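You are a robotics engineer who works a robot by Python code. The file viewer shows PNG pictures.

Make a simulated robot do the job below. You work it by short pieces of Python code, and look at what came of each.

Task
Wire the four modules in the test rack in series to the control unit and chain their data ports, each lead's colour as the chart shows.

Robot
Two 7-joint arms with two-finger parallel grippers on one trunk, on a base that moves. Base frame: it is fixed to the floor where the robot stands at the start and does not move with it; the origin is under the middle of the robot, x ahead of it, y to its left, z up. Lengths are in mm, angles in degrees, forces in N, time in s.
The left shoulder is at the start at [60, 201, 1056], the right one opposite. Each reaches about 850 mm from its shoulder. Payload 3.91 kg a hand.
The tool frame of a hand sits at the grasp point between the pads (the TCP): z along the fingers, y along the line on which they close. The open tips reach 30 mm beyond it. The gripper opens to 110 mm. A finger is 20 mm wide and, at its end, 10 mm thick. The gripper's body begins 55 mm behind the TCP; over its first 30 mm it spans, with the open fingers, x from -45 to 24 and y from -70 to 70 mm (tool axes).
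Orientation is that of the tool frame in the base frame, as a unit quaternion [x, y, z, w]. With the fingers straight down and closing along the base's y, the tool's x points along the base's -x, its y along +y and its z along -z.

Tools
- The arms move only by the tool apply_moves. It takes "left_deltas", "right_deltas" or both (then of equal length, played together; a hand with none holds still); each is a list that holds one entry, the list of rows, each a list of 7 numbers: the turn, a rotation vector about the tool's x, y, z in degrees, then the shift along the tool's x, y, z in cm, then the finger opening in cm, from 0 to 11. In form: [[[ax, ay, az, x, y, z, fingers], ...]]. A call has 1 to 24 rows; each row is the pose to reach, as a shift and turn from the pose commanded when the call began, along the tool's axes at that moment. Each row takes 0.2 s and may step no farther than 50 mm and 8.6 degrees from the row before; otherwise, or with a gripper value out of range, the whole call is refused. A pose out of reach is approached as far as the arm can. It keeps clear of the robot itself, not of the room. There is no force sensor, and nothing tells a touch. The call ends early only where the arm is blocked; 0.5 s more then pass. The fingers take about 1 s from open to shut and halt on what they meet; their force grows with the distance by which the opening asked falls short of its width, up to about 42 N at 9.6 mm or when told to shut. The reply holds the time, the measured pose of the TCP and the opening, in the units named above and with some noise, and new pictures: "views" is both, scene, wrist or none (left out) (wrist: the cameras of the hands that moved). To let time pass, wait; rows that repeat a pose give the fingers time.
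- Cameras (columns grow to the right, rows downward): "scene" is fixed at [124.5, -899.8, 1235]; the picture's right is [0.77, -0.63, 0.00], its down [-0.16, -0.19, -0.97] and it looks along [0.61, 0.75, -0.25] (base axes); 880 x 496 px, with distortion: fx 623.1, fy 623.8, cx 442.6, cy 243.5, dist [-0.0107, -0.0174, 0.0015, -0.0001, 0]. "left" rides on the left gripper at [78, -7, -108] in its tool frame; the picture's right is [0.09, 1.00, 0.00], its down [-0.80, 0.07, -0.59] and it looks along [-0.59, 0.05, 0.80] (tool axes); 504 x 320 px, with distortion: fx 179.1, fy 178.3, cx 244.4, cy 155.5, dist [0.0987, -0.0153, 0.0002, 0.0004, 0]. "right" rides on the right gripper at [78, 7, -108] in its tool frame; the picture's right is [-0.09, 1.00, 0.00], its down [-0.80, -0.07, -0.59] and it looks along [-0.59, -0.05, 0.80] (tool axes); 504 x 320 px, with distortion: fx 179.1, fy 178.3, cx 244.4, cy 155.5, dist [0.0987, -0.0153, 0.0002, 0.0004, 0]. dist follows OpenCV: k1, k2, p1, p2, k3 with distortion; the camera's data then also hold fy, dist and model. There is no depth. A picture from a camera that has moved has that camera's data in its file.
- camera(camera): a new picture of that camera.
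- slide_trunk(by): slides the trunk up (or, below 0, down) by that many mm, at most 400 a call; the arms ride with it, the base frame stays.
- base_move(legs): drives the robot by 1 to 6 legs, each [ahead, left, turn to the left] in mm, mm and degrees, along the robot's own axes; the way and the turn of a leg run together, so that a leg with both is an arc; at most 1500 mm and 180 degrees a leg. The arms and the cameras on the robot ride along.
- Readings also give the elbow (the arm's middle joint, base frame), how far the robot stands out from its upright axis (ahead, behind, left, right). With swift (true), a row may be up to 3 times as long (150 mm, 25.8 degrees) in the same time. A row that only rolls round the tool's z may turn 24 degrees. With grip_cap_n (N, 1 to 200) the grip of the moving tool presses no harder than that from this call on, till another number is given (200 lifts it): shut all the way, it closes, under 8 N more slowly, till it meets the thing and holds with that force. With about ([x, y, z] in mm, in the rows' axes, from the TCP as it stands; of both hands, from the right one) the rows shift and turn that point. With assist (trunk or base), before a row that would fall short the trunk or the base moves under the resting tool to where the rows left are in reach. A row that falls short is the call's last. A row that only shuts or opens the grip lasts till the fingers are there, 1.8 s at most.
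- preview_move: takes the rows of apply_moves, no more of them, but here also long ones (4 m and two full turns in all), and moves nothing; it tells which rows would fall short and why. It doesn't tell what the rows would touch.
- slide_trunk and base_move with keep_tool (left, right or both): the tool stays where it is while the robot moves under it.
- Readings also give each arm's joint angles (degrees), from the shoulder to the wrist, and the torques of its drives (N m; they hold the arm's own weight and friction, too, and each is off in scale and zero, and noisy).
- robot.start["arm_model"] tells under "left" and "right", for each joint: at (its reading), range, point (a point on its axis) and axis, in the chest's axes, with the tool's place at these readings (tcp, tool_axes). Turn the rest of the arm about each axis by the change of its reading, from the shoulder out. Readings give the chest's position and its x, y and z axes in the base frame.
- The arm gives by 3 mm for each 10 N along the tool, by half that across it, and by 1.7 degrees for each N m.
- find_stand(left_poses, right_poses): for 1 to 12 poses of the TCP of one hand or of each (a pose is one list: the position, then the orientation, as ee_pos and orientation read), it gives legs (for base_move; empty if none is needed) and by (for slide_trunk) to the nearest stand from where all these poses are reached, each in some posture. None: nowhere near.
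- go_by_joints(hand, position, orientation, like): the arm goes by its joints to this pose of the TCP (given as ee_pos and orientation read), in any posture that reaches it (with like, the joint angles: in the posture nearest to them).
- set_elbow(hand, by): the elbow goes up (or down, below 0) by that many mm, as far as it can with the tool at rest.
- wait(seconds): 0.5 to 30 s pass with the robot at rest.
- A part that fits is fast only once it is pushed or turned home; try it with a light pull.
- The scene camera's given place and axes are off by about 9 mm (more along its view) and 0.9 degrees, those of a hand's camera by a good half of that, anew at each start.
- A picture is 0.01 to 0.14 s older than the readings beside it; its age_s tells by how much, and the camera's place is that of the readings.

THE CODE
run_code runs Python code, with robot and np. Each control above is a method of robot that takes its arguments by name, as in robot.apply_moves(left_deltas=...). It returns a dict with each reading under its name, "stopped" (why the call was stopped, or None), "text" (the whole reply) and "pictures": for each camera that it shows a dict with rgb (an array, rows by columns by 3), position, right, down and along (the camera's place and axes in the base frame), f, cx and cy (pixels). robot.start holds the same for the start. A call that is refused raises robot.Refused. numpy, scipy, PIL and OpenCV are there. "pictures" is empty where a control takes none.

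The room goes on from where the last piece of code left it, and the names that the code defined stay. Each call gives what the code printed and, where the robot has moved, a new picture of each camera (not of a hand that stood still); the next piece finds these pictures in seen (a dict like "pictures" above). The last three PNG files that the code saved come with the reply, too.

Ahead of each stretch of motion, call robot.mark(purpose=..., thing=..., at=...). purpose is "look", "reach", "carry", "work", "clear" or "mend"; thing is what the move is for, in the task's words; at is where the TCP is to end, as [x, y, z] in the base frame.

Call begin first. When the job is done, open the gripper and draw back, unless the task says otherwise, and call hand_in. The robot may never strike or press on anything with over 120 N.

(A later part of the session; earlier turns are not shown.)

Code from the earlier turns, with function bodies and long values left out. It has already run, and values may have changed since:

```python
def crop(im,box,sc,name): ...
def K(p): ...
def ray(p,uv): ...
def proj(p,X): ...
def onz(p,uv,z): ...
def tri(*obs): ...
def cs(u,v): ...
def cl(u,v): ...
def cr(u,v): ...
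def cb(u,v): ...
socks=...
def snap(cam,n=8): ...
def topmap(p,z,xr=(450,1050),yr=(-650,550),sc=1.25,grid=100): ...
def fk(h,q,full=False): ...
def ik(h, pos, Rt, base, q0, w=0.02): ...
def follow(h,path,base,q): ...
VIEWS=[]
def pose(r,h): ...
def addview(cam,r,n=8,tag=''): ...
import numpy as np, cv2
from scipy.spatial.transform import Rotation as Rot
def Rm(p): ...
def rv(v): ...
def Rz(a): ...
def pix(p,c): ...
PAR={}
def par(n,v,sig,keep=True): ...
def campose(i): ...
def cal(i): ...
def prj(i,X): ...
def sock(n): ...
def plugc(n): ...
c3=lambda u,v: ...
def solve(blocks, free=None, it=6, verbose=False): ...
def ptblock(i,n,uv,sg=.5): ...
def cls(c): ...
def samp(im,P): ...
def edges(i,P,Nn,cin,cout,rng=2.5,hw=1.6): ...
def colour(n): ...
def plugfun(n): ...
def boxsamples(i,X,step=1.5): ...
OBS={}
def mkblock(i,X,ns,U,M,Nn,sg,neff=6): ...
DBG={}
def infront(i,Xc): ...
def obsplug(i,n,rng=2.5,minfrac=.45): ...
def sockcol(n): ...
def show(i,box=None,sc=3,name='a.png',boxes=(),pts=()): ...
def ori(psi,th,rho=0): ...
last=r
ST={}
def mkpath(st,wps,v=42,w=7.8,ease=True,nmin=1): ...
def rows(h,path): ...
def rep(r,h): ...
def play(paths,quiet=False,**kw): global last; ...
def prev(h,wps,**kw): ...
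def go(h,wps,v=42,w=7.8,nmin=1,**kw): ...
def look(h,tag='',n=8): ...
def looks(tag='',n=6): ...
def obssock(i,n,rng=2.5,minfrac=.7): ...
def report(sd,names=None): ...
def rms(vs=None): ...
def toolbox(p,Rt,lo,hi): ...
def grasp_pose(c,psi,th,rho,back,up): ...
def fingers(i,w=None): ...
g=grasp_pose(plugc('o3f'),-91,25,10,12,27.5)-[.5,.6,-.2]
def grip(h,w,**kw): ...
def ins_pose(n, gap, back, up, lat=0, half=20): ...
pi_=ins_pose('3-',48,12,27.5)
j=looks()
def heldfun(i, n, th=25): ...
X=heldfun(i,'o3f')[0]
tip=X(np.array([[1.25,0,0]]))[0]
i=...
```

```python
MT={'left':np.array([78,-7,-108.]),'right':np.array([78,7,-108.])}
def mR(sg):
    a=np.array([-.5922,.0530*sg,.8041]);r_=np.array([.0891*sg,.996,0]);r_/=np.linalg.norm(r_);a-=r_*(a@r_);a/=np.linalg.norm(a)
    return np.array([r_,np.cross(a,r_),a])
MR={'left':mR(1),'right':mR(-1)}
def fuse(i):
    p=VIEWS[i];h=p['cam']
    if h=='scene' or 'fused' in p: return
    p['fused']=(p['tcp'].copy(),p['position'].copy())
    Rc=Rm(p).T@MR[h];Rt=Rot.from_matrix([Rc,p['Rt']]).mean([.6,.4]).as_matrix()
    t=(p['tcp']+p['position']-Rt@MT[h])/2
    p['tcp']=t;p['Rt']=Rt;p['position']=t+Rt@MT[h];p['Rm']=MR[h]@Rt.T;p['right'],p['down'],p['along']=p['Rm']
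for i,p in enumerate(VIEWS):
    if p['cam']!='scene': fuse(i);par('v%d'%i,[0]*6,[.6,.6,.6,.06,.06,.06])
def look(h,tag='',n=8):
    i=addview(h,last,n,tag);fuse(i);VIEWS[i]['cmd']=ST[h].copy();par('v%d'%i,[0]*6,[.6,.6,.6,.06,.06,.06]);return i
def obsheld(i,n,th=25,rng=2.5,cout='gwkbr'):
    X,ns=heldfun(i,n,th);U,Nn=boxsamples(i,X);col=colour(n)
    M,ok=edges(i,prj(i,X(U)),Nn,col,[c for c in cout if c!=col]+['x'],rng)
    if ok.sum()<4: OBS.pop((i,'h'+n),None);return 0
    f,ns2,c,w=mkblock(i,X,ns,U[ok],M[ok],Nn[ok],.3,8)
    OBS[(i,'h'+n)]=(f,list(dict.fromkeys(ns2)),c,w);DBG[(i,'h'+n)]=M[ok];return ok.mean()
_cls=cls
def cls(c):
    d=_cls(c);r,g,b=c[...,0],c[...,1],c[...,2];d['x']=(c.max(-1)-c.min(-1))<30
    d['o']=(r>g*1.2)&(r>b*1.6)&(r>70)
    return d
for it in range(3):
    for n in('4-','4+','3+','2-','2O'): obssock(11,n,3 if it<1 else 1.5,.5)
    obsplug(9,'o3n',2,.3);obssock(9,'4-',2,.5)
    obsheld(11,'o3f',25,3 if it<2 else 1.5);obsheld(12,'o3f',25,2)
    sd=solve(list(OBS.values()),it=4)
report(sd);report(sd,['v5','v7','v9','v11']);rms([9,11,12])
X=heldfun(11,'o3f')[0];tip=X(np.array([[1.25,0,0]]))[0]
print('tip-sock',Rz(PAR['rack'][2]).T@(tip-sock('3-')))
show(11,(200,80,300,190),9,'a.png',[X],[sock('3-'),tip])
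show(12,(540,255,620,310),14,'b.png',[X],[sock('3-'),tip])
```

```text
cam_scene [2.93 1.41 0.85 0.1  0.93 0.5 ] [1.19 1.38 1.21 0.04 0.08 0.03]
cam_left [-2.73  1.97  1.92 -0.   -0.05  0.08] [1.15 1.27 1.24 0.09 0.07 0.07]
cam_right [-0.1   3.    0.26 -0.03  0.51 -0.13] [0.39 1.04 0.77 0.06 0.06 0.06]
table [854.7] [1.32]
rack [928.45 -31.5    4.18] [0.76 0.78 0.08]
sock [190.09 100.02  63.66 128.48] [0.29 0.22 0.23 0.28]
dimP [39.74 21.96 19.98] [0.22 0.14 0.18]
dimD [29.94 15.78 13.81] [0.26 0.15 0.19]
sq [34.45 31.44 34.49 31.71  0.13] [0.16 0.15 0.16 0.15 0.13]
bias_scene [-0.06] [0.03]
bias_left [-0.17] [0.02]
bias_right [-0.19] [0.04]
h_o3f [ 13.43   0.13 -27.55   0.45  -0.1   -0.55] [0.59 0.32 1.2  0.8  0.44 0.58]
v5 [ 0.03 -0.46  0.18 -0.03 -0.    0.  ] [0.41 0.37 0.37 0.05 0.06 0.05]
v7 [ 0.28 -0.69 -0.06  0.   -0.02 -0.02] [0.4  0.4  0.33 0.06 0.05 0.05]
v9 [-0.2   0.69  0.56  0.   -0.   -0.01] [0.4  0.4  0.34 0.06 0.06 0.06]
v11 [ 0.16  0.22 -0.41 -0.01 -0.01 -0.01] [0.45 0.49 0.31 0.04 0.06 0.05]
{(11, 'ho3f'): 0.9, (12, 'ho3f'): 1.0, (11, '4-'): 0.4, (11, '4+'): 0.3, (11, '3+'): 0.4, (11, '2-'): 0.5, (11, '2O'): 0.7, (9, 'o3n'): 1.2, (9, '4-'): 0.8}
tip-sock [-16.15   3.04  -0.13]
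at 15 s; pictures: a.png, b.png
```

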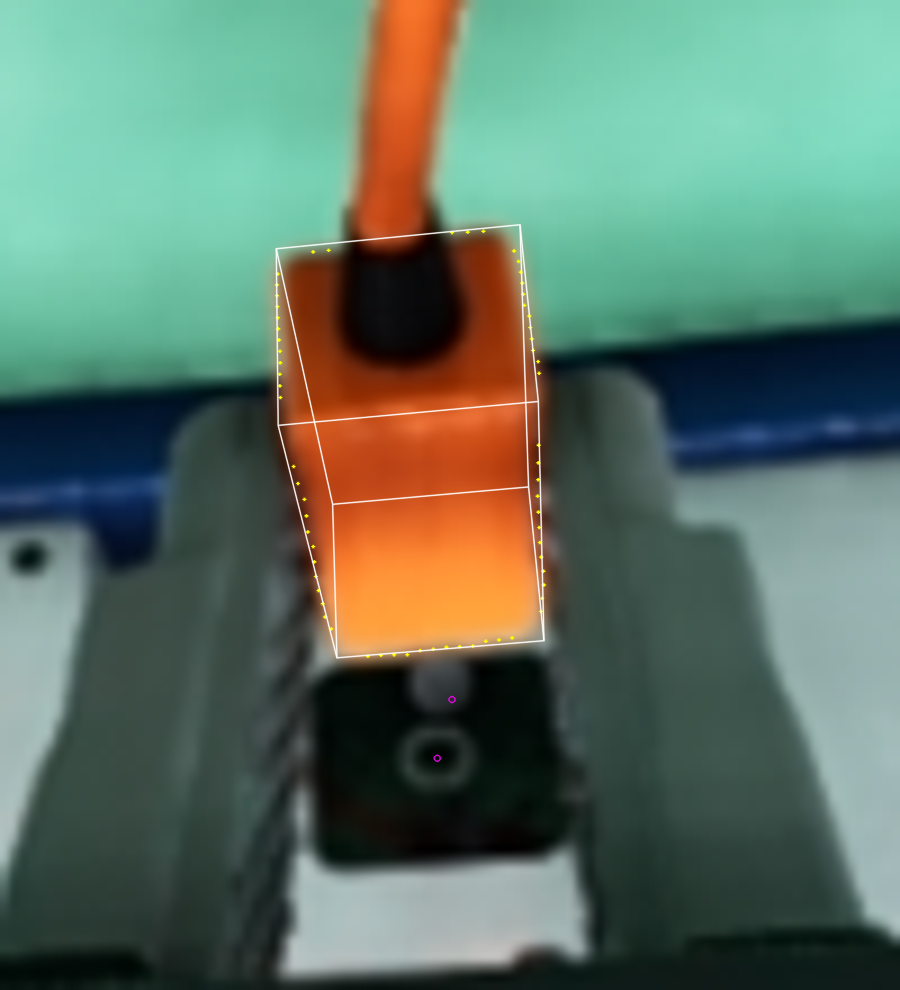

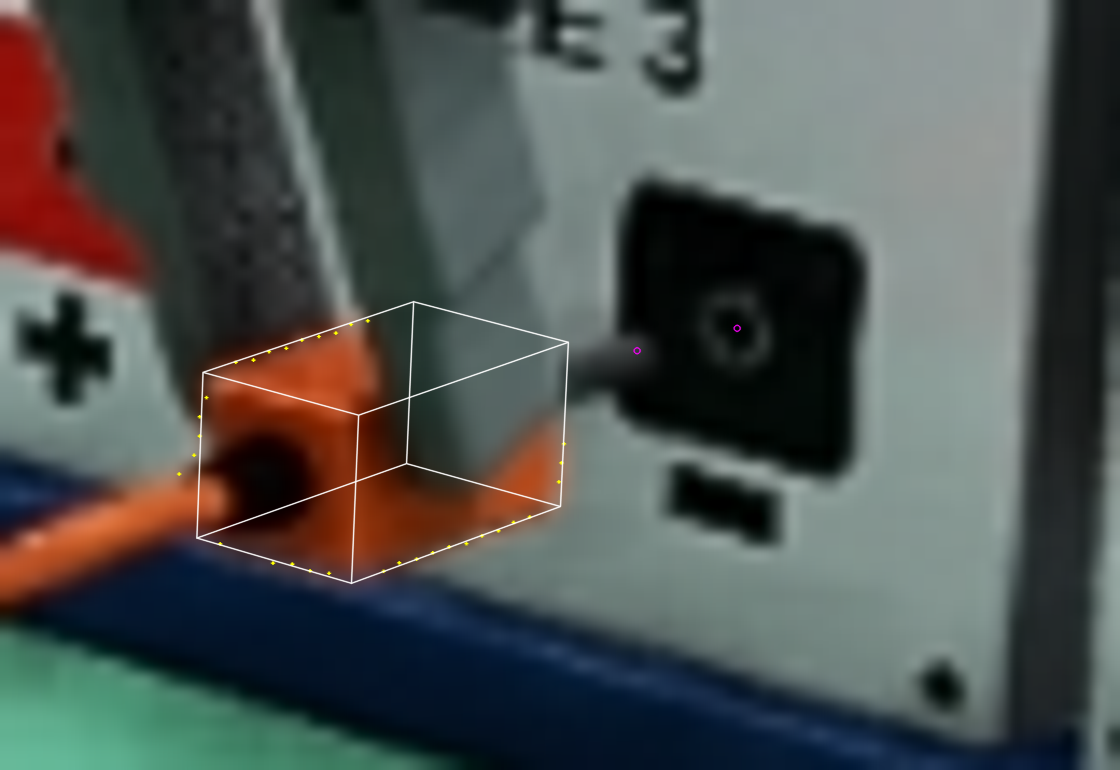

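```python
def Z(uv,box,sc): return np.array([(uv[0]+.5)/sc-.5+box[0],(uv[1]+.5)/sc-.5+box[1]])
def obspin(i,n,uv,sg=.3,th=25,L=47):
    X,ns=heldfun(i,n,th);U=np.array([[L/40.,0,0]])
    OBS[(i,'pin'+n)]=(lambda:(prj(i,X(U))[0]-uv)/sg,list(dict.fromkeys(ns+['cam_'+VIEWS[i]['cam'],'v%d'%i])),3.,1.)
par('h_o3f',[12,0,-26.5,0,0,0],[1.5,.5,1.5,2,1.5,1])
obspin(11,'o3f',Z((441,684),(200,80),9),np.array([.15,.4]));obspin(12,'o3f',Z((635,360),(540,255),14),np.array([.8,.3]))
sd=solve(list(OBS.values()),it=4)
report(sd,['cam_right','rack','table','h_o3f','v11']);rms([11,12])
def tiperr(i,n,sk,th=25):
    X=heldfun(i,n,th)[0];L=1.25 if n[0]!='b' else TIPD
    Rr=Rz(PAR['rack'][2]);t=Rr.T@(X(np.array([[L,0,0]]))[0]-sock(sk));f=Rr.T@(X(np.array([[.5,0,0]]))[0]-sock(sk));d=t-f
    print('tip',t,'front',f,'yaw',round(np.degrees(np.arctan2(d[1],d[0])),2),'pitch',round(np.degrees(np.arctan2(d[2],d[0])),2));return t,f
t,f=tiperr(11,'o3f','3-')
```

```text
cam_right [ 0.08  2.98  0.25 -0.02  0.51 -0.13] [0.42 1.04 0.78 0.06 0.06 0.06]
table [854.69] [1.32]
rack [928.55 -31.39   4.18] [0.77 0.79 0.08]
v11 [ 0.25  0.17 -0.4  -0.01 -0.01 -0.01] [0.46 0.49 0.31 0.04 0.06 0.05]
h_o3f [ 13.24   0.05 -27.46   0.02  -1.06  -1.31] [0.58 0.35 1.2  0.44 0.2  0.68]
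{(11, 'ho3f'): 1.0, (12, 'ho3f'): 1.0, (11, '4-'): 0.3, (11, '4+'): 0.3, (11, '3+'): 0.4, (11, '2-'): 0.5, (11, '2O'): 0.7, (11, 'pino3f'): 0.4, (12, 'pino3f'): 0.5}
tip [-16.4    1.98  -0.43] front [-46.18   2.58  -0.41] yaw -1.15 pitch -0.04
at 15 s; pictures: none, as the robot has not moved
```

```python
def aim(i,n,sk,th=25,dz=0,dy=0,fixpitch=True):
    # returns function depth(mm of tip inside the face) -> state
    t,f=tiperr(i,n,sk,th);d=t-f;yaw=np.degrees(np.arctan2(d[1],d[0]));pit=np.degrees(np.arctan2(d[2],d[0])) if fixpitch else 0
    Rr=Rz(PAR['rack'][2]);st=VIEWS[i]['cmd'].copy();tcp=VIEWS[i]['tcp']+PAR['v%d'%i][:3]
    arm=Rr.T@(sock(sk)-tcp)+t;arm2=Rz(-yaw)@rv([0,pit,0])@arm
    def at(depth):
        x=st.copy();x[:3]+=Rr@(np.array([depth,dy,dz])-t+arm-arm2);x[3]-=yaw;x[4]-=pit;return x
    return at
at=aim(11,'o3f','3-')
robot.mark(purpose='work',thing='orange lead',at=[float(x) for x in at(30)[:3]])
play({'right':[at(-10),at(-5),at(-2),at(1),at(3)]})
i=look('right','in 3-');j=looks();VIEWS[j]['hand']=i;print(i,j)
X=heldfun(i,'o3f')[0];tip=X(np.array([[1.25,0,0]]))[0]
show(i,(200,80,300,190),8,'a.png',[X],[sock('3-'),tip])
show(j,(550,255,630,310),14,'b.png',[],[sock('3-'),tip])
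```

```text
tip [-16.4    1.98  -0.43] front [-46.18   2.58  -0.41] yaw -1.15 pitch -0.04
Traceback (most recent call last):
  File "code19", line 10, in <module>
    at=aim(11,'o3f','3-')
  File "code19", line 5, in aim
    Rr=Rz(PAR['rack'][2]);st=VIEWS[i]['cmd'].copy();tcp=VIEWS[i]['tcp']+PAR['v%d'%i][:3]
                             ~~~~~~~~^^^^^^^
KeyError: 'cmd'
at 15 s; pictures: none, as the robot has not moved
```

```python
VIEWS[11]['cmd']=ST['right'].copy()
at=aim(11,'o3f','3-')
robot.mark(purpose='work',thing='orange lead',at=[float(x) for x in at(30)[:3]])
play({'right':[at(-10),at(-5),at(-2),at(1),at(3)]})
i=look('right','in 3-');j=looks();VIEWS[j]['hand']=i;print(i,j)
X=heldfun(i,'o3f')[0];tip=X(np.array([[1.25,0,0]]))[0]
show(i,(200,80,300,190),8,'a.png',[X],[sock('3-'),tip])
show(j,(550,255,630,310),14,'b.png',[],[sock('3-'),tip])
```

```text
tip [-16.4    1.98  -0.43] front [-46.18   2.58  -0.41] yaw -1.15 pitch -0.04
right t 16.1 pos [ 886.1 -276.3  945. ] err [-0.45  0.47 -0.02] rot [0.02 0.19 0.02] w 21.1 q [15.7, 45.6, 32.7, 86.0, -65.6, 46.5, 42.6] tq [-4.92, -15.32, 4.71, -4.62, -0.18, -0.3, -0.04] stop None
13 14
at 16 s; pictures: scene, right, a.png, b.png
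```

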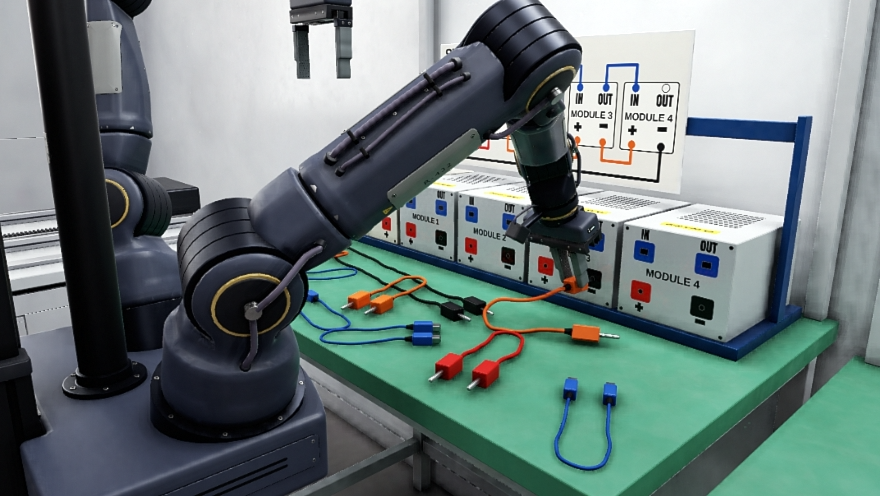

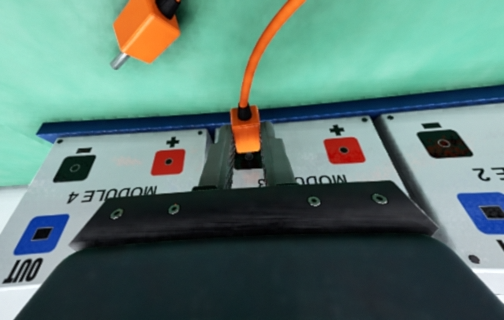

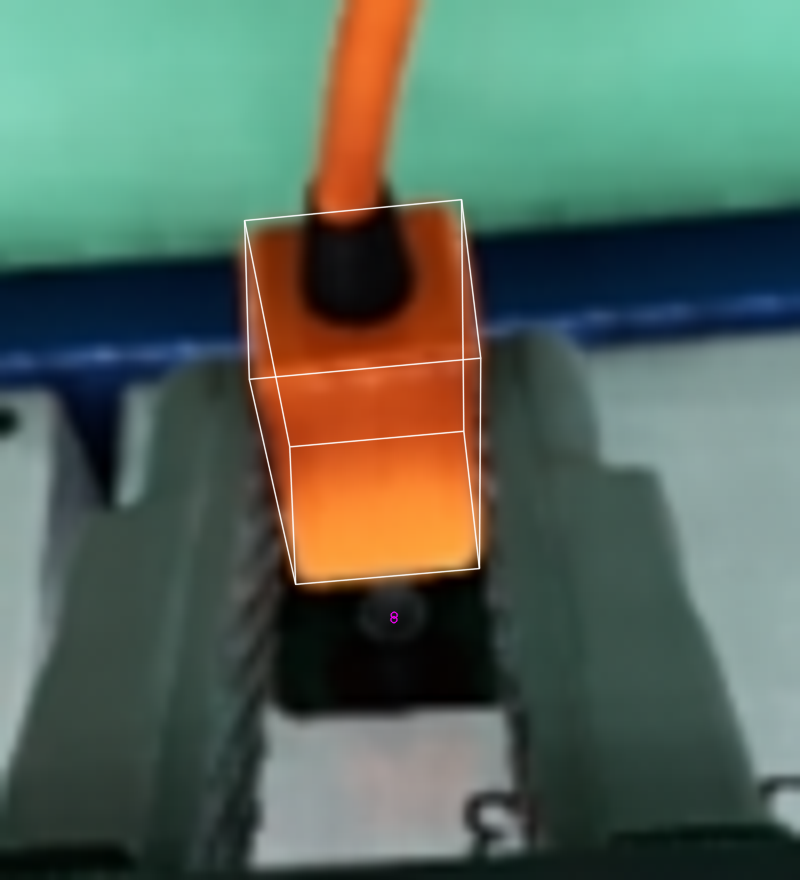

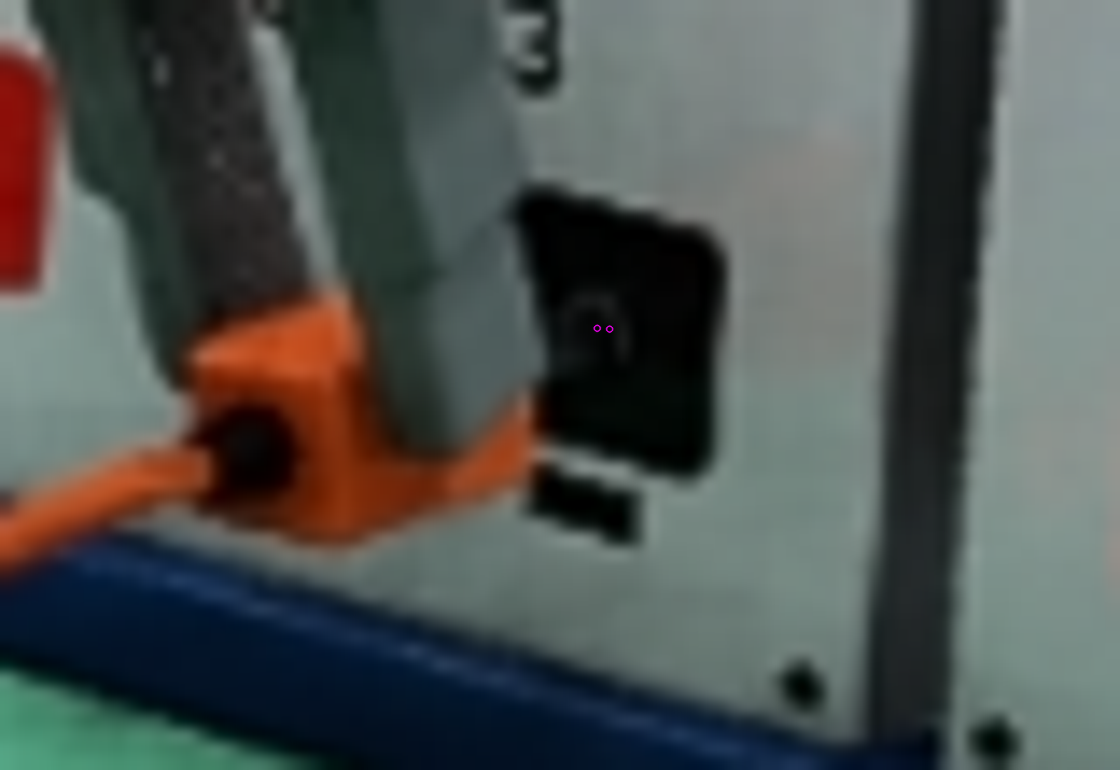

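```python
def jac(h,r):
    q=np.array(r[h+'_joint angles']);p0,R0_=fk(h,q);C=np.array(r['chest axes']).T;J=[]
    for k in range(7):
        d=q.copy();d[k]+=.01;p1,R1=fk(h,d);J.append(C@(p1-p0)/np.radians(.01)/1000)
    return np.array(J)
def force(h,r,r0):
    J=jac(h,r);dt=np.array(r[h+'_joint torques'])-np.array(r0[h+'_joint torques']);W=1/np.array([.7,1,.5,.5,.15,.15,.2])
    F=np.linalg.lstsq(J*W[:,None],dt*W,rcond=None)[0];return Rz(PAR['rack'][2]).T@F
def fit_sockets(i,skip=(),rng=2.):
    got=[n for n in socks if n not in skip and obssock(i,n,rng,.75)]
    solve([b for k,b in OBS.items() if k[0]==i],free=['v%d'%i],it=3);return got
r0=last
play({'right':[at(7),at(12)]});F=force('right',last,r0);print('F',F)
if F[0]<12:
    play({'right':[at(18),at(24),at(28),at(31)]});print('F',force('right',last,r0))
i=look('right','home 3-');j=looks();VIEWS[j]['hand']=i;print(i,j,fit_sockets(i,['3-']))
obsheld(i,'o3f');tiperr(i,'o3f','3-')
X=heldfun(i,'o3f')[0]
show(i,(200,80,300,190),8,'a.png',[X],[sock('3-')])
show(j,(550,255,630,310),14,'b.png',[],[sock('3-')])
```

```text
right t 16.9 pos [ 893.  -275.1  945.1] err [-2.53  1.02  0.08] rot [ 0.04  0.19 -0.09] w 21.1 q [15.3, 46.7, 32.7, 83.9, -65.3, 47.1, 41.6] tq [-4.81, -14.42, 4.2, -5.19, -0.24, -0.36, -0.08] stop None
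F [ 1.66 -0.25 -1.52]
right t 18.2 pos [ 910.  -274.5  946.6] err [-4.47  0.23  1.58] rot [ 0.02  0.78 -0.09] w 21.1 q [14.5, 49.3, 33.0, 78.5, -63.7, 49.4, 38.1] tq [-4.84, -15.65, 4.13, -7.91, -0.91, -1.91, 0.0] stop None
F [11.78  0.32 -2.7 ]
15 16 ['2-', '3+', '4+', '4-']
tip [26.39  0.07  0.24] front [-3.4   0.12  0.56] yaw -0.09 pitch -0.63
at 18 s; pictures: scene, right, a.png, b.png
```

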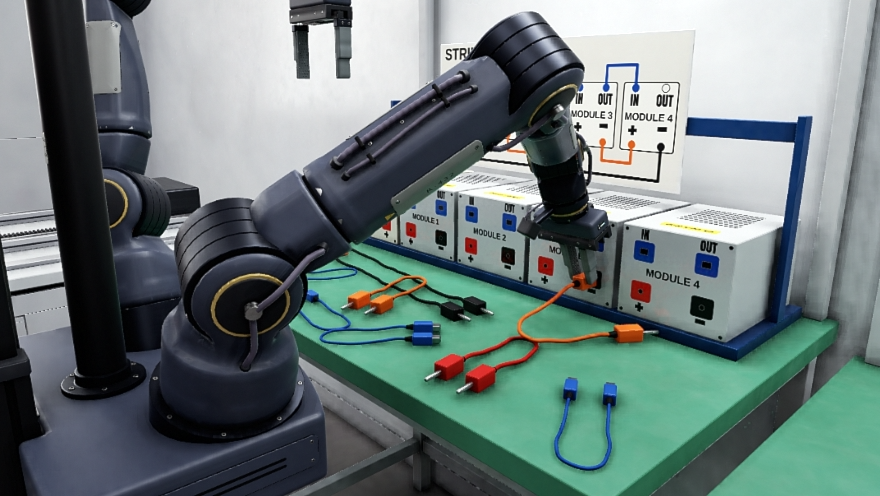

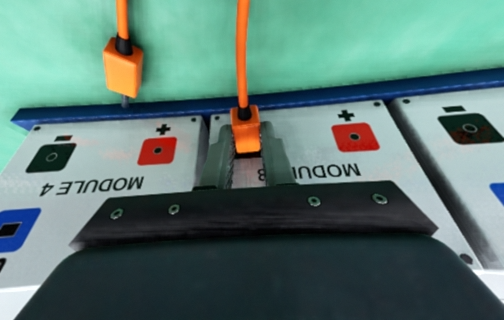

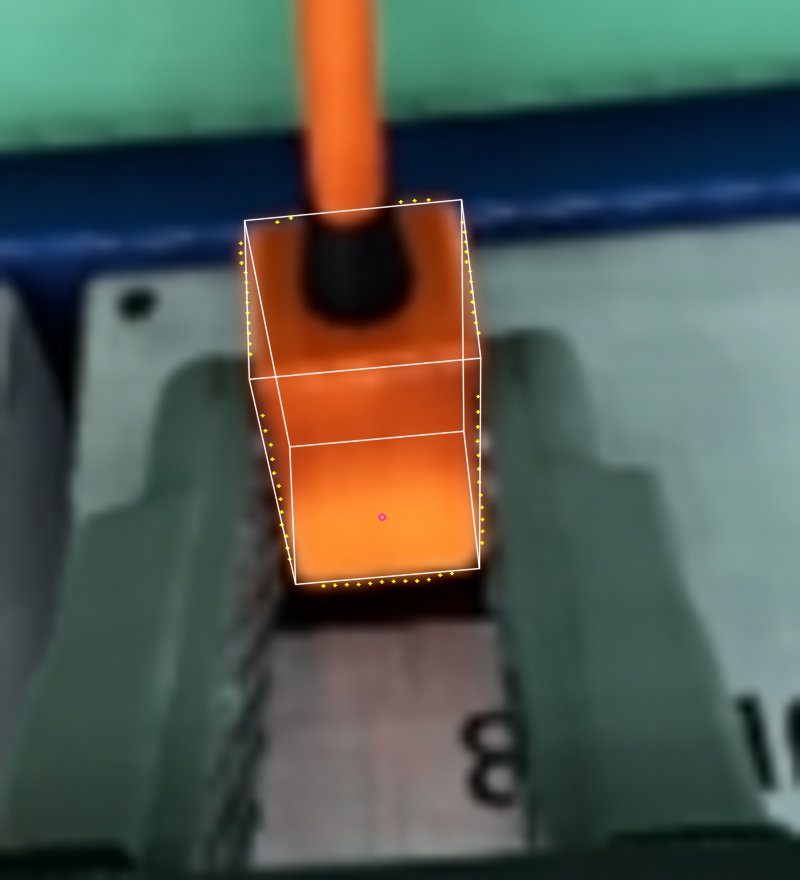

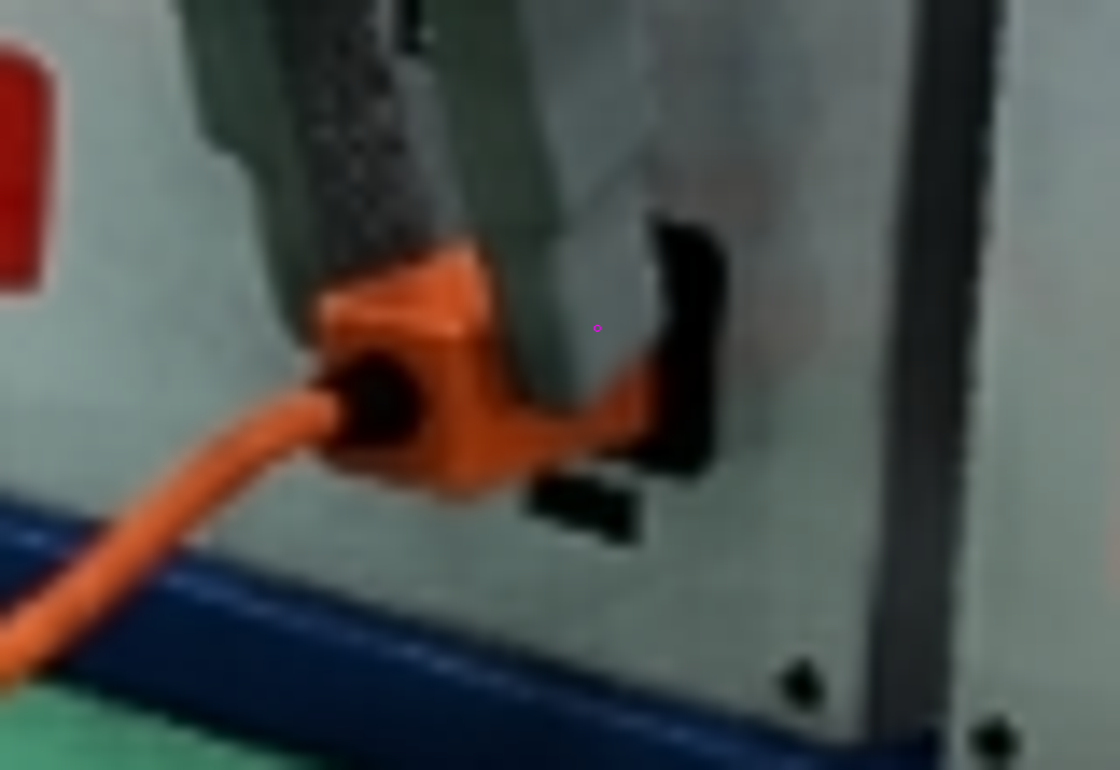

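```python
x=at(35);x[4]+=.5
play({'right':[at(33),x]});print('F',force('right',last,r0))
i=look('right','home 3-');j=looks();VIEWS[j]['hand']=i;print(i,j,fit_sockets(i,['3-']))
obsheld(i,'o3f');tiperr(i,'o3f','3-');rms([i])
X=heldfun(i,'o3f')[0]
show(i,(200,80,300,190),8,'a.png',[X],[sock('3-')])
show(j,(550,255,630,310),14,'b.png',[],[sock('3-')])
```

```text
right t 19.0 pos [ 912.6 -273.6  945.3] err [-5.86  0.84  0.28] rot [-0.46  0.89 -0.19] w 21.1 q [14.0, 49.7, 32.6, 78.0, -64.1, 49.4, 38.4] tq [-5.54, -16.32, 4.9, -8.4, -0.92, -2.22, -0.09] stop None
F [12.5   1.16 -1.17]
17 18 ['2-', '3+', '4+', '4-']
tip [29.4  -0.02  0.27] front [-0.39  0.09  0.41] yaw -0.21 pitch -0.29
{(17, '2-'): 0.5, (17, '3+'): 0.4, (17, '4+'): 0.5, (17, '4-'): 0.5, (17, 'ho3f'): 1.4}
at 19 s; pictures: scene, a.png, b.png
```

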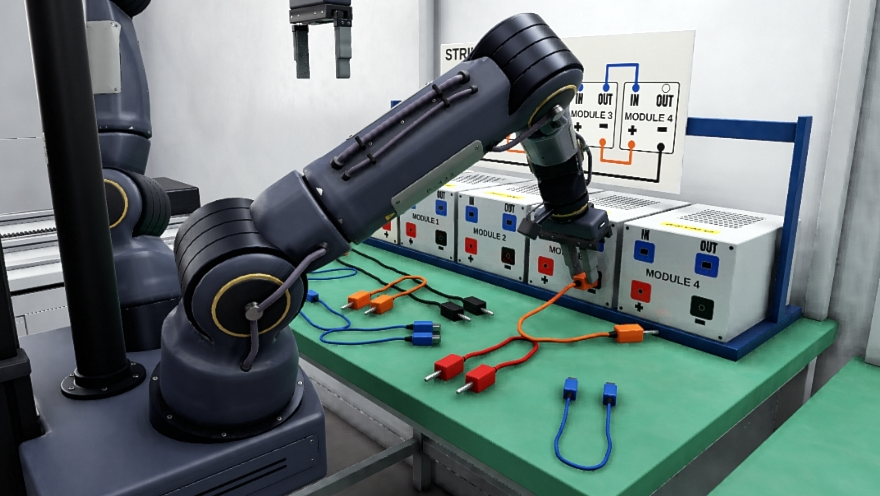

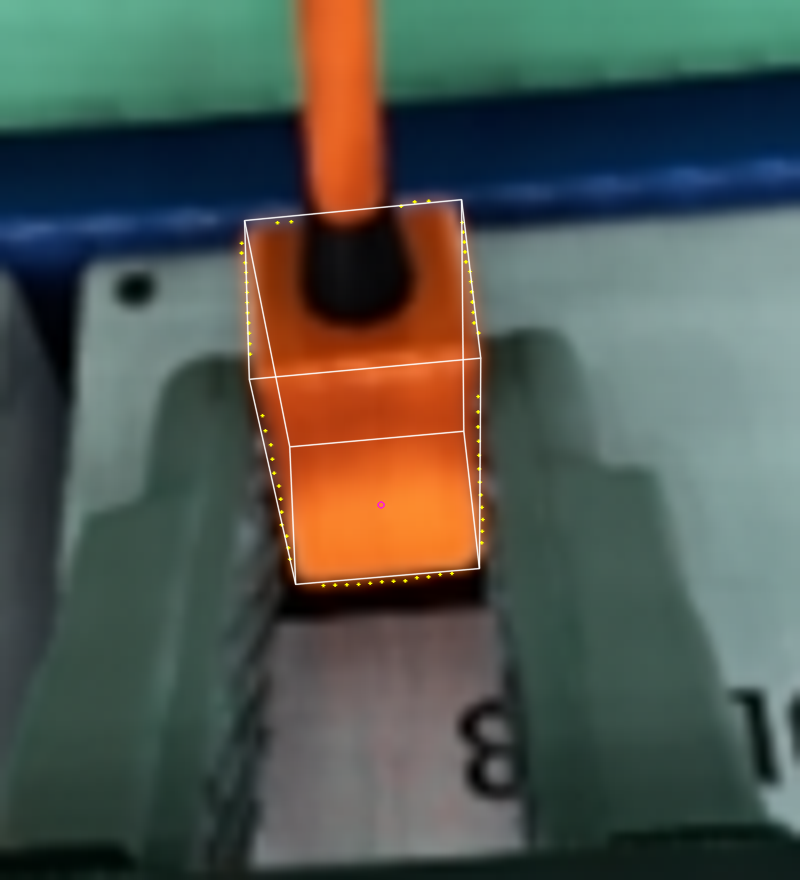

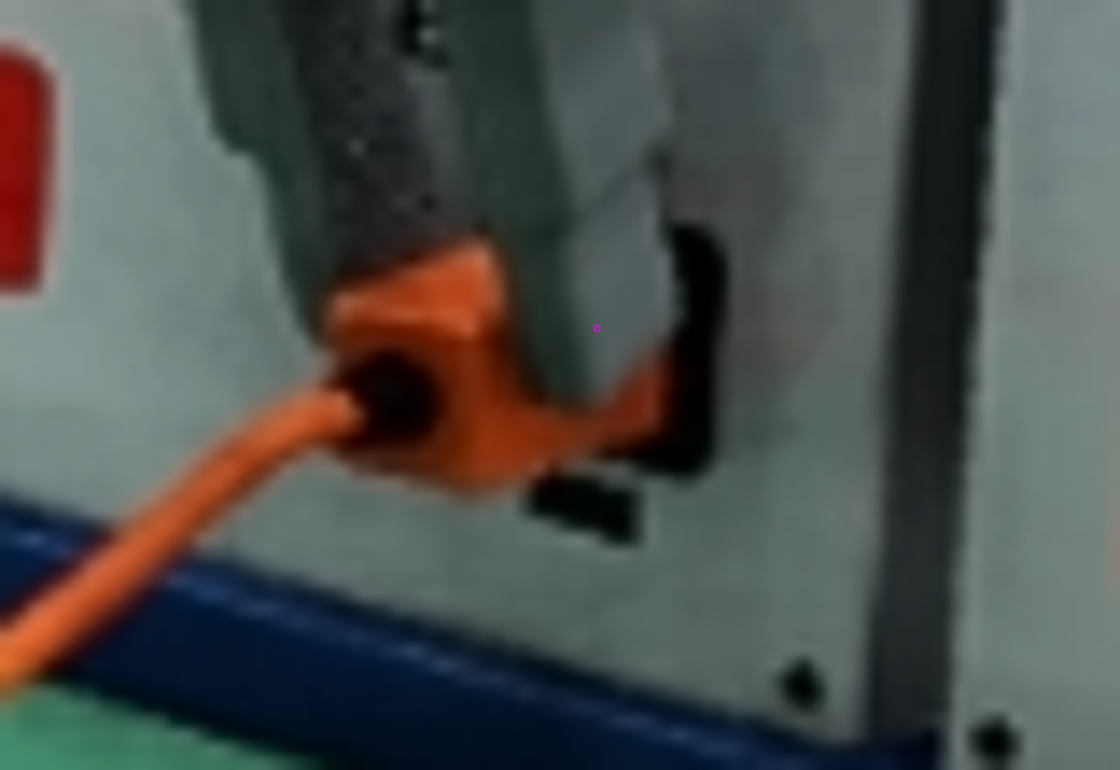

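```python
x=at(37.5);x[4]+=.7
play({'right':[x]});print('F',force('right',last,r0))
i=look('right','home 3-');j=looks();VIEWS[j]['hand']=i;print(i,j,fit_sockets(i,['3-']))
obsheld(i,'o3f');tiperr(i,'o3f','3-');rms([i])
# free plug fit, with height, pitch and roll free
def freefun(n):
    dn='dimD' if n[0]=='b' else 'dimP'
    def X(U):
        v=PAR['f_'+n];return v[:3]+[0,0,PAR['table'][0]]+(U*PAR[dn])@(Rz(v[3])@rv([0,-v[4],0])@rv([v[5],0,0])).T
    return X,['f_'+n,dn,'table']
def fitfree(n,views,guess,sig=(20,20,3,20,6,6),rngs=(5,3,2,1.5),cout='g',zc=None):
    h=(7 if n[0]=='b' else 10) if zc is None else zc
    par('f_'+n,[guess[0],guess[1],h,guess[2],*(guess[3:5] if len(guess)>3 else (0,0))],sig,keep=False);X,ns=freefun(n)
    for rg in rngs:
        bl=[]
        for i in views:
            U,Nn=boxsamples(i,X);M,ok=edges(i,prj(i,X(U)),Nn,colour(n),cout,rg)
            if ok.sum()>3: bl.append(mkblock(i,X,ns,U[ok],M[ok],Nn[ok],.3,8));DBG[(i,'f'+n)]=M[ok];OBS[(i,'f'+n)]=bl[-1]
        sd=solve(bl,free=['f_'+n],it=4)
    print(n,PAR['f_'+n],sd['f_'+n],[round(float(np.sqrt(np.mean(b[0]()**2))),1) for b in bl]);return X
def clearfree():
    for k in [k for k in OBS if k[1][0]=='f']: OBS.pop(k)
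def around(i,P,rad=40,sc=None):
    u=prj(i,P)[0];b=tuple(int(x) for x in(u[0]-rad,u[1]-rad*.8,u[0]+rad,u[1]+rad*.8));return b,(sc or 400/rad)
c=onz(cal(j),(628,333),864.7);print(c)
X=fitfree('o3n',[i,j],(c[0],c[1],-5))
show(i,*around(i,X(np.zeros((1,3))),55),'a.png',[X]);show(j,*around(j,X(np.zeros((1,3))),45),'b.png',[X]);clearfree()
```

```text
right t 19.5 pos [ 912.7 -273.7  945.3] err [-8.26  0.56  0.28] rot [-0.34  1.1  -0.27] w 20.9 q [14.0, 49.9, 32.6, 77.7, -63.9, 49.4, 38.1] tq [-5.95, -16.15, 4.92, -10.18, -1.25, -3.33, 0.03] stop None
F [19.81  2.31 -3.03]
19 20 ['2-', '3+', '4+', '4-']
tip [29.41 -0.02  0.22] front [-0.38  0.1   0.38] yaw -0.23 pitch -0.31
{(19, '2-'): 0.5, (19, '3+'): 0.4, (19, '4+'): 0.6, (19, '4-'): 0.5, (19, 'ho3f'): 1.5}
[ 904.34 -377.38  864.7 ]
o3n [ 903.82 -377.45   10.28  -30.82   -0.67    1.03] [0.19 0.16 0.21 0.36 1.05 0.76] [0.9, 1.1]
at 19 s; pictures: scene, a.png, b.png
```

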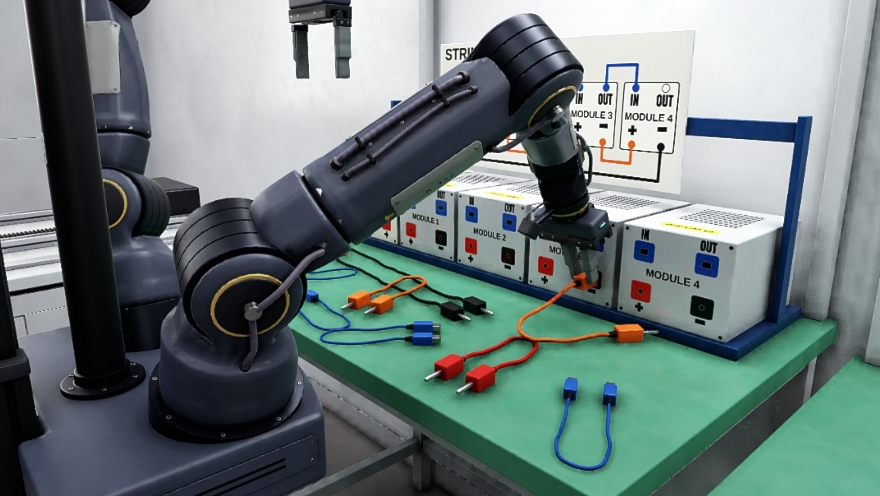

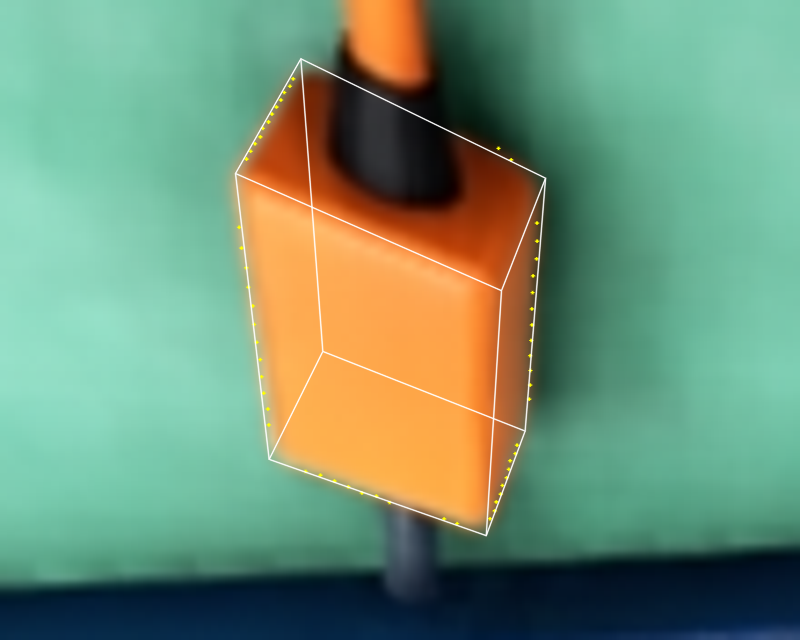

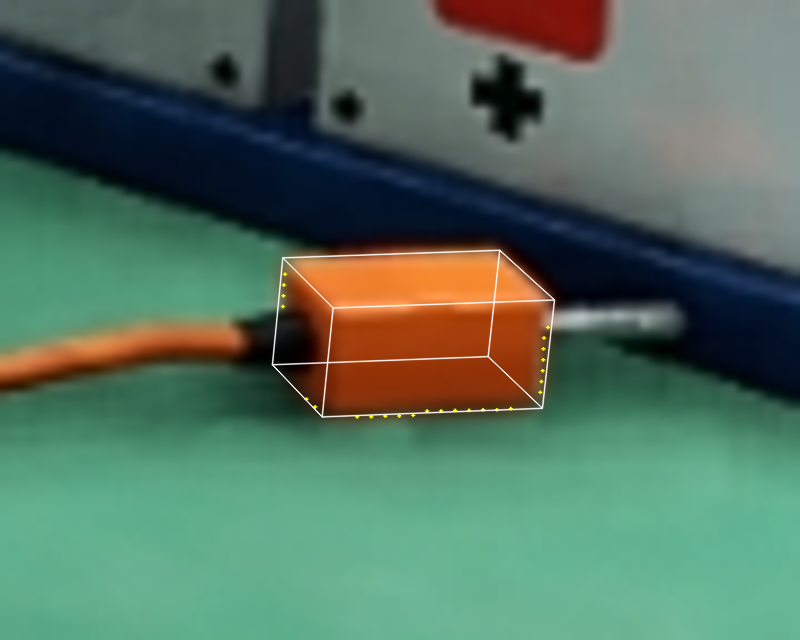

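```python
play({'right':[at(32),at(28)]});print('F',force('right',last,r0))
i=look('right','pull 3-');fit_sockets(i,['3-']);tiperr(i,'o3f','3-')
```

```text
right t 20.3 pos [ 912.3 -273.9  944.9] err [ 0.82  1.05 -0.12] rot [-0.06 -0.06 -0.11] w 20.9 q [14.2, 48.9, 32.3, 79.3, -64.3, 48.2, 39.0] tq [-4.52, -16.31, 4.52, -3.4, 0.03, 0.24, -0.02] stop None
F [-4.12 -0.68  1.24]
tip [29.31 -0.09  0.36] front [-0.48 -0.02  0.27] yaw -0.15 pitch 0.18
at 20 s; pictures: scene
```

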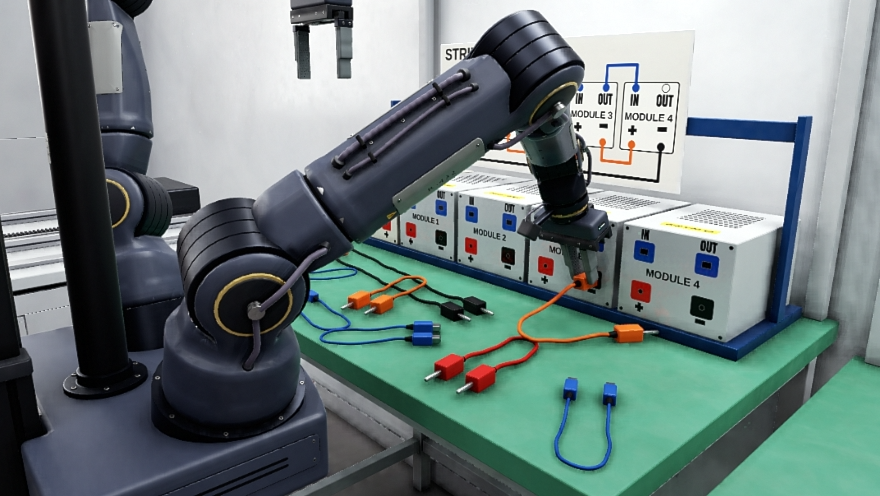

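```python
def freec(n): v=PAR['f_'+n];return v[:3]+[0,0,PAR['table'][0]]
robot.mark(purpose='clear',thing='orange lead',at=[895,-278,975])
x=at(29.5);x[6]=38;play({'right':[x]},quiet=True)
c=freec('o3n');c[2]=PAR['table'][0]+10;ps=PAR['f_o3n'][3]
g=grasp_pose(c,ps,25,0,12,23);pre=g-30*ori(ps,25)[:,2]
robot.mark(purpose='reach',thing='orange lead',at=[float(x) for x in g])
go('right',[(897,-278,972,4,25,0,38),(880,-330,968,-15,25,0,38),(*pre,ps,25,0,38),(*g,ps,25,0,38)],v=30)
i=look('right','at o3n');j=looks();print(i,j,fit_sockets(i,['3-']),PAR['v%d'%i])
X=freefun('o3n')[0]
show(i,(130,20,360,200),4.5,'a.png',[X]+fingers(i))
show(j,(560,260,700,370),7,'b.png',[X]+fingers(i))
```

```text
right t 23.3 pos [ 893.9 -369.7  886.9] err [ 0.38  1.6  -0.79] rot [ 0.15 -0.06  0.11] w 37.9 q [14.2, 48.9, 19.2, 83.0, -71.4, 47.3, 76.8] tq [-5.33, -16.65, 3.54, -4.27, -0.28, -0.14, 0.02] stop None
Traceback (most recent call last):
  File "code25", line 9, in <module>
    i=look('right','at o3n');j=looks();print(i,j,fit_sockets(i,['3-']),PAR['v%d'%i])
                                                 ~~~~~~~~~~~^^^^^^^^^^
  File "code21", line 12, in fit_sockets
    solve([b for k,b in OBS.items() if k[0]==i],free=['v%d'%i],it=3);return got
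    ~~~~~^^^^^^^^^^^^^^^^^^^^^^^^^^^^^^^^^^^^^^^^^^^^^^^^^^^^^^^^^^^
  File "code8", line 82, in solve
    if np.abs(d).max()<.01: break
       ~~~~~~~~~~~~~^^
ValueError: zero-size array to reduction operation maximum which has no identity
at 23 s; pictures: scene, right
```

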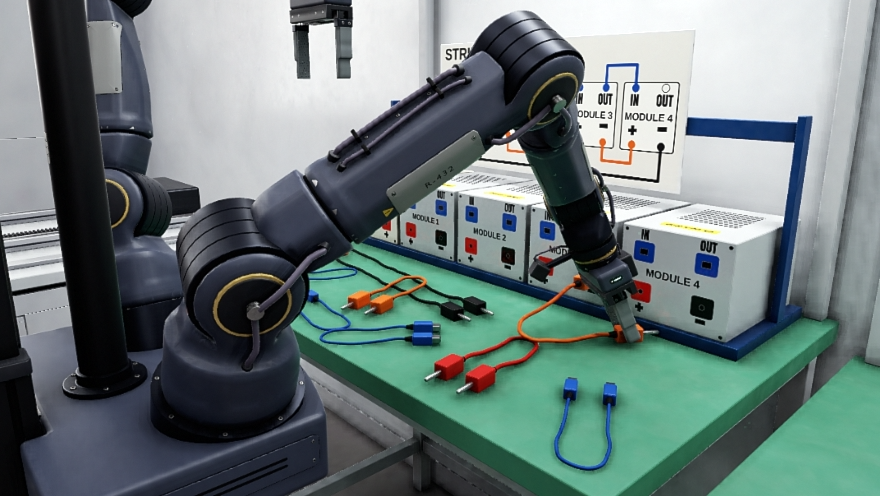

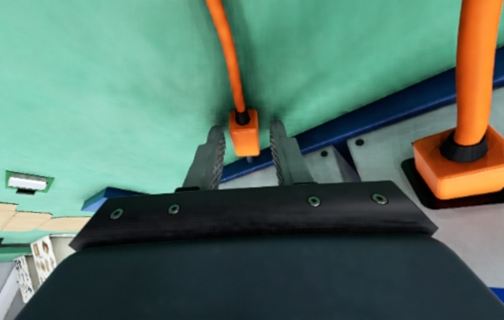

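```python
def fit_sockets(i,skip=(),rng=2.):
    got=[n for n in socks if n not in skip and obssock(i,n,rng,.75)]
    if got:
        solve([b for k,b in OBS.items() if k[0]==i],free=['v%d'%i],it=3)
        got=[n for n in got if obssock(i,n,1.2,.75)]
        if got: solve([b for k,b in OBS.items() if k[0]==i],free=['v%d'%i],it=3)
    return got
USED={'3-'}
grip('right',0)
RY=PAR['rack'][2]
pi_=ins_pose('4+',42,12,23)+[0,-1,0]
robot.mark(purpose='carry',thing='orange lead',at=[float(x) for x in ins_pose('4+',0,12,23)])
go('right',[(884,-367,910,-22,25,0,0),(*pi_,RY+.5,25,0,0)],v=25,w=6)
i=look('right','pre 4+');j=looks();VIEWS[j]['hand']=i;print(i,j,fit_sockets(i,USED|{'4+'}))
par('h_o3n',[12,0,-23,0,0,0],[1.5,.5,1.2,2,1.5,1])
for it in range(3):
    obsheld(i,'o3n',25,3 if it<2 else 1.5);obsheld(j,'o3n',25,2)
    sd=solve([b for k,b in OBS.items() if k[0] in(i,j)],free=['v%d'%i,'h_o3n'],it=4)
report(sd,['h_o3n','v%d'%i]);rms([i,j]);tiperr(i,'o3n','4+')
X=heldfun(i,'o3n')[0];tip=X(np.array([[47/40,0,0]]))[0]
show(i,(215,95,280,185),10,'a.png',[X],[sock('4+'),tip])
bx,sc=around(j,X(np.zeros((1,3))),40);print(bx,sc);show(j,bx,sc,'b.png',[X],[sock('4+'),tip])
```

```text
right t 24.2 pos [ 892.2 -371.   888.3] err [-1.32  0.3   0.61] rot [0.06 0.05 0.05] w 21.0 q [14.3, 48.8, 19.2, 83.1, -71.4, 47.3, 76.7] tq [-5.33, -16.0, 3.76, -4.39, -0.22, -0.08, 0.01] stop None
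right t 26.0 pos [ 878.7 -366.6  940.7] err [-0.09  0.54 -0.68] rot [ 0.02 -0.09  0.02] w 21.0 q [28.1, 41.5, 34.7, 88.0, -61.8, 42.7, 31.1] tq [-5.1, -15.06, 4.81, -4.78, -0.12, -0.25, 0.02] stop None
24 25 ['3+', '4-']
v24 [ 1.07 -0.21  0.07  0.03 -0.01 -0.03] [0.14 0.18 0.14 0.04 0.06 0.05]
h_o3n [ 13.16   0.49 -23.69   0.09   0.07   0.15] [0.42 0.15 0.28 1.13 0.51 0.73]
{(24, '3+'): 0.4, (24, '4-'): 0.4, (24, 'ho3n'): 0.9, (25, 'ho3n'): 0.8}
tip [-10.83   0.78  -0.3 ] front [-40.62   0.54  -0.39] yaw 0.46 pitch 0.18
(578, 267, 658, 331) 10.0
at 26 s; pictures: scene, right, a.png, b.png
```

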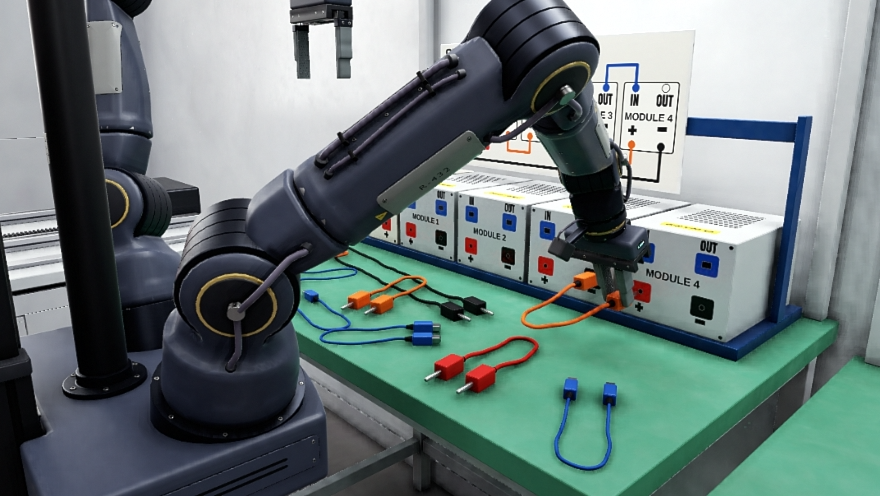

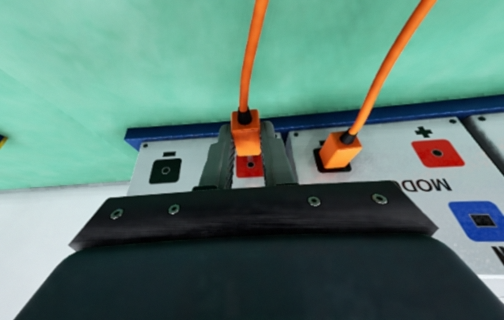

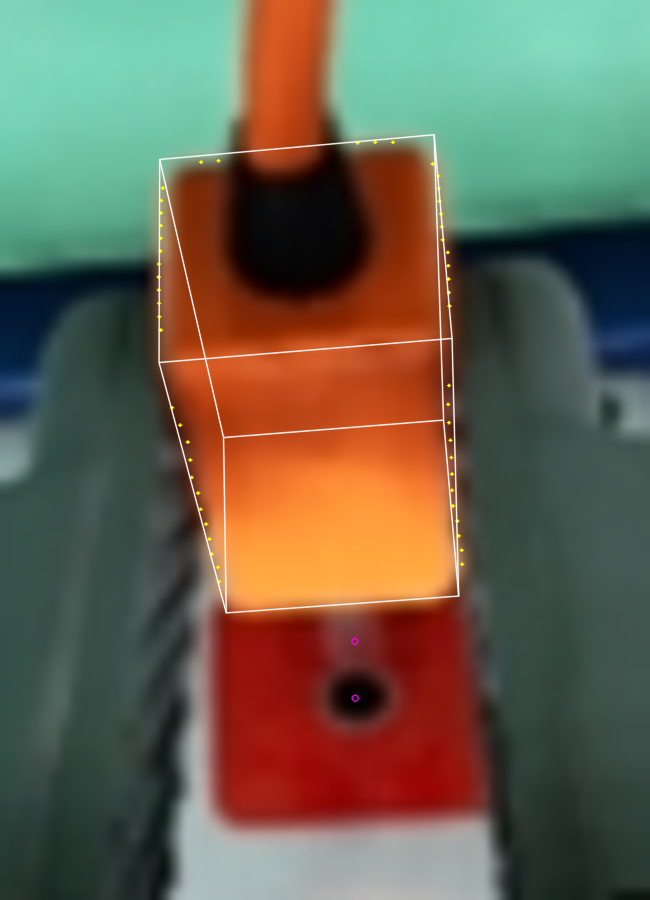

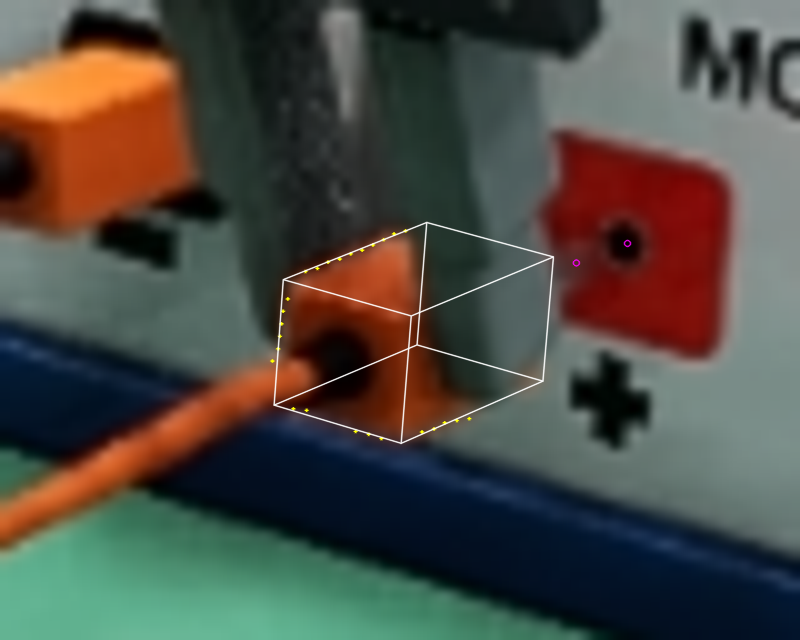

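```python
def insertP(h,i,n,sk,dy=0,dz=0,th=25):
    global at,r0
    at=aim(i,n,sk,th,dz,dy);r0=last
    robot.mark(purpose='work',thing=NAME[n[0]],at=[float(x) for x in at(30)[:3]])
    play({h:[at(-6),at(-2),at(2),at(5)]},quiet=True);F=force(h,last,r0);print('F entry',F)
    if F[0]>6: print('BLOCKED AT ENTRY');return False
    ps=[at(d) for d in(13,21,28,33,37)]
    ps[-1][4]+=.6;ps[-2][4]+=.4
    play({h:ps});print('F home',force(h,last,r0))
    k=look(h,'home '+sk);USED.add(sk);print(k,fit_sockets(k,USED))
    if n[0]!='k': obsheld(k,n,th)
    rms([k]);tiperr(k,n,sk,th);show(k,(190,80,305,190),7,'a.png',[heldfun(k,n,th)[0]],[sock(sk)]);return True
NAME=dict(o='orange lead',r='red lead',k='black lead',b='blue lead')
insertP('right',24,'o3n','4+',dy=.3)
```

```text
tip [-10.83   0.78  -0.3 ] front [-40.62   0.54  -0.39] yaw 0.46 pitch 0.18
F entry [-0.66 -0.53  1.41]
right t 28.7 pos [ 920.7 -363.5  942.1] err [-5.86  0.12  0.22] rot [-0.11  0.93 -0.24] w 21.0 q [24.5, 47.8, 34.4, 76.2, -59.8, 47.8, 26.4] tq [-6.91, -18.18, 6.92, -10.23, -0.91, -3.64, -0.04] stop None
F home [18.45  0.77  1.45]
26 ['4-']
{(26, '4-'): 0.4, (26, 'ho3n'): 1.0}
tip [29.94 -0.05 -0.03] front [0.16 0.   0.19] yaw -0.09 pitch -0.42
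at 29 s; pictures: scene, right, a.png
```

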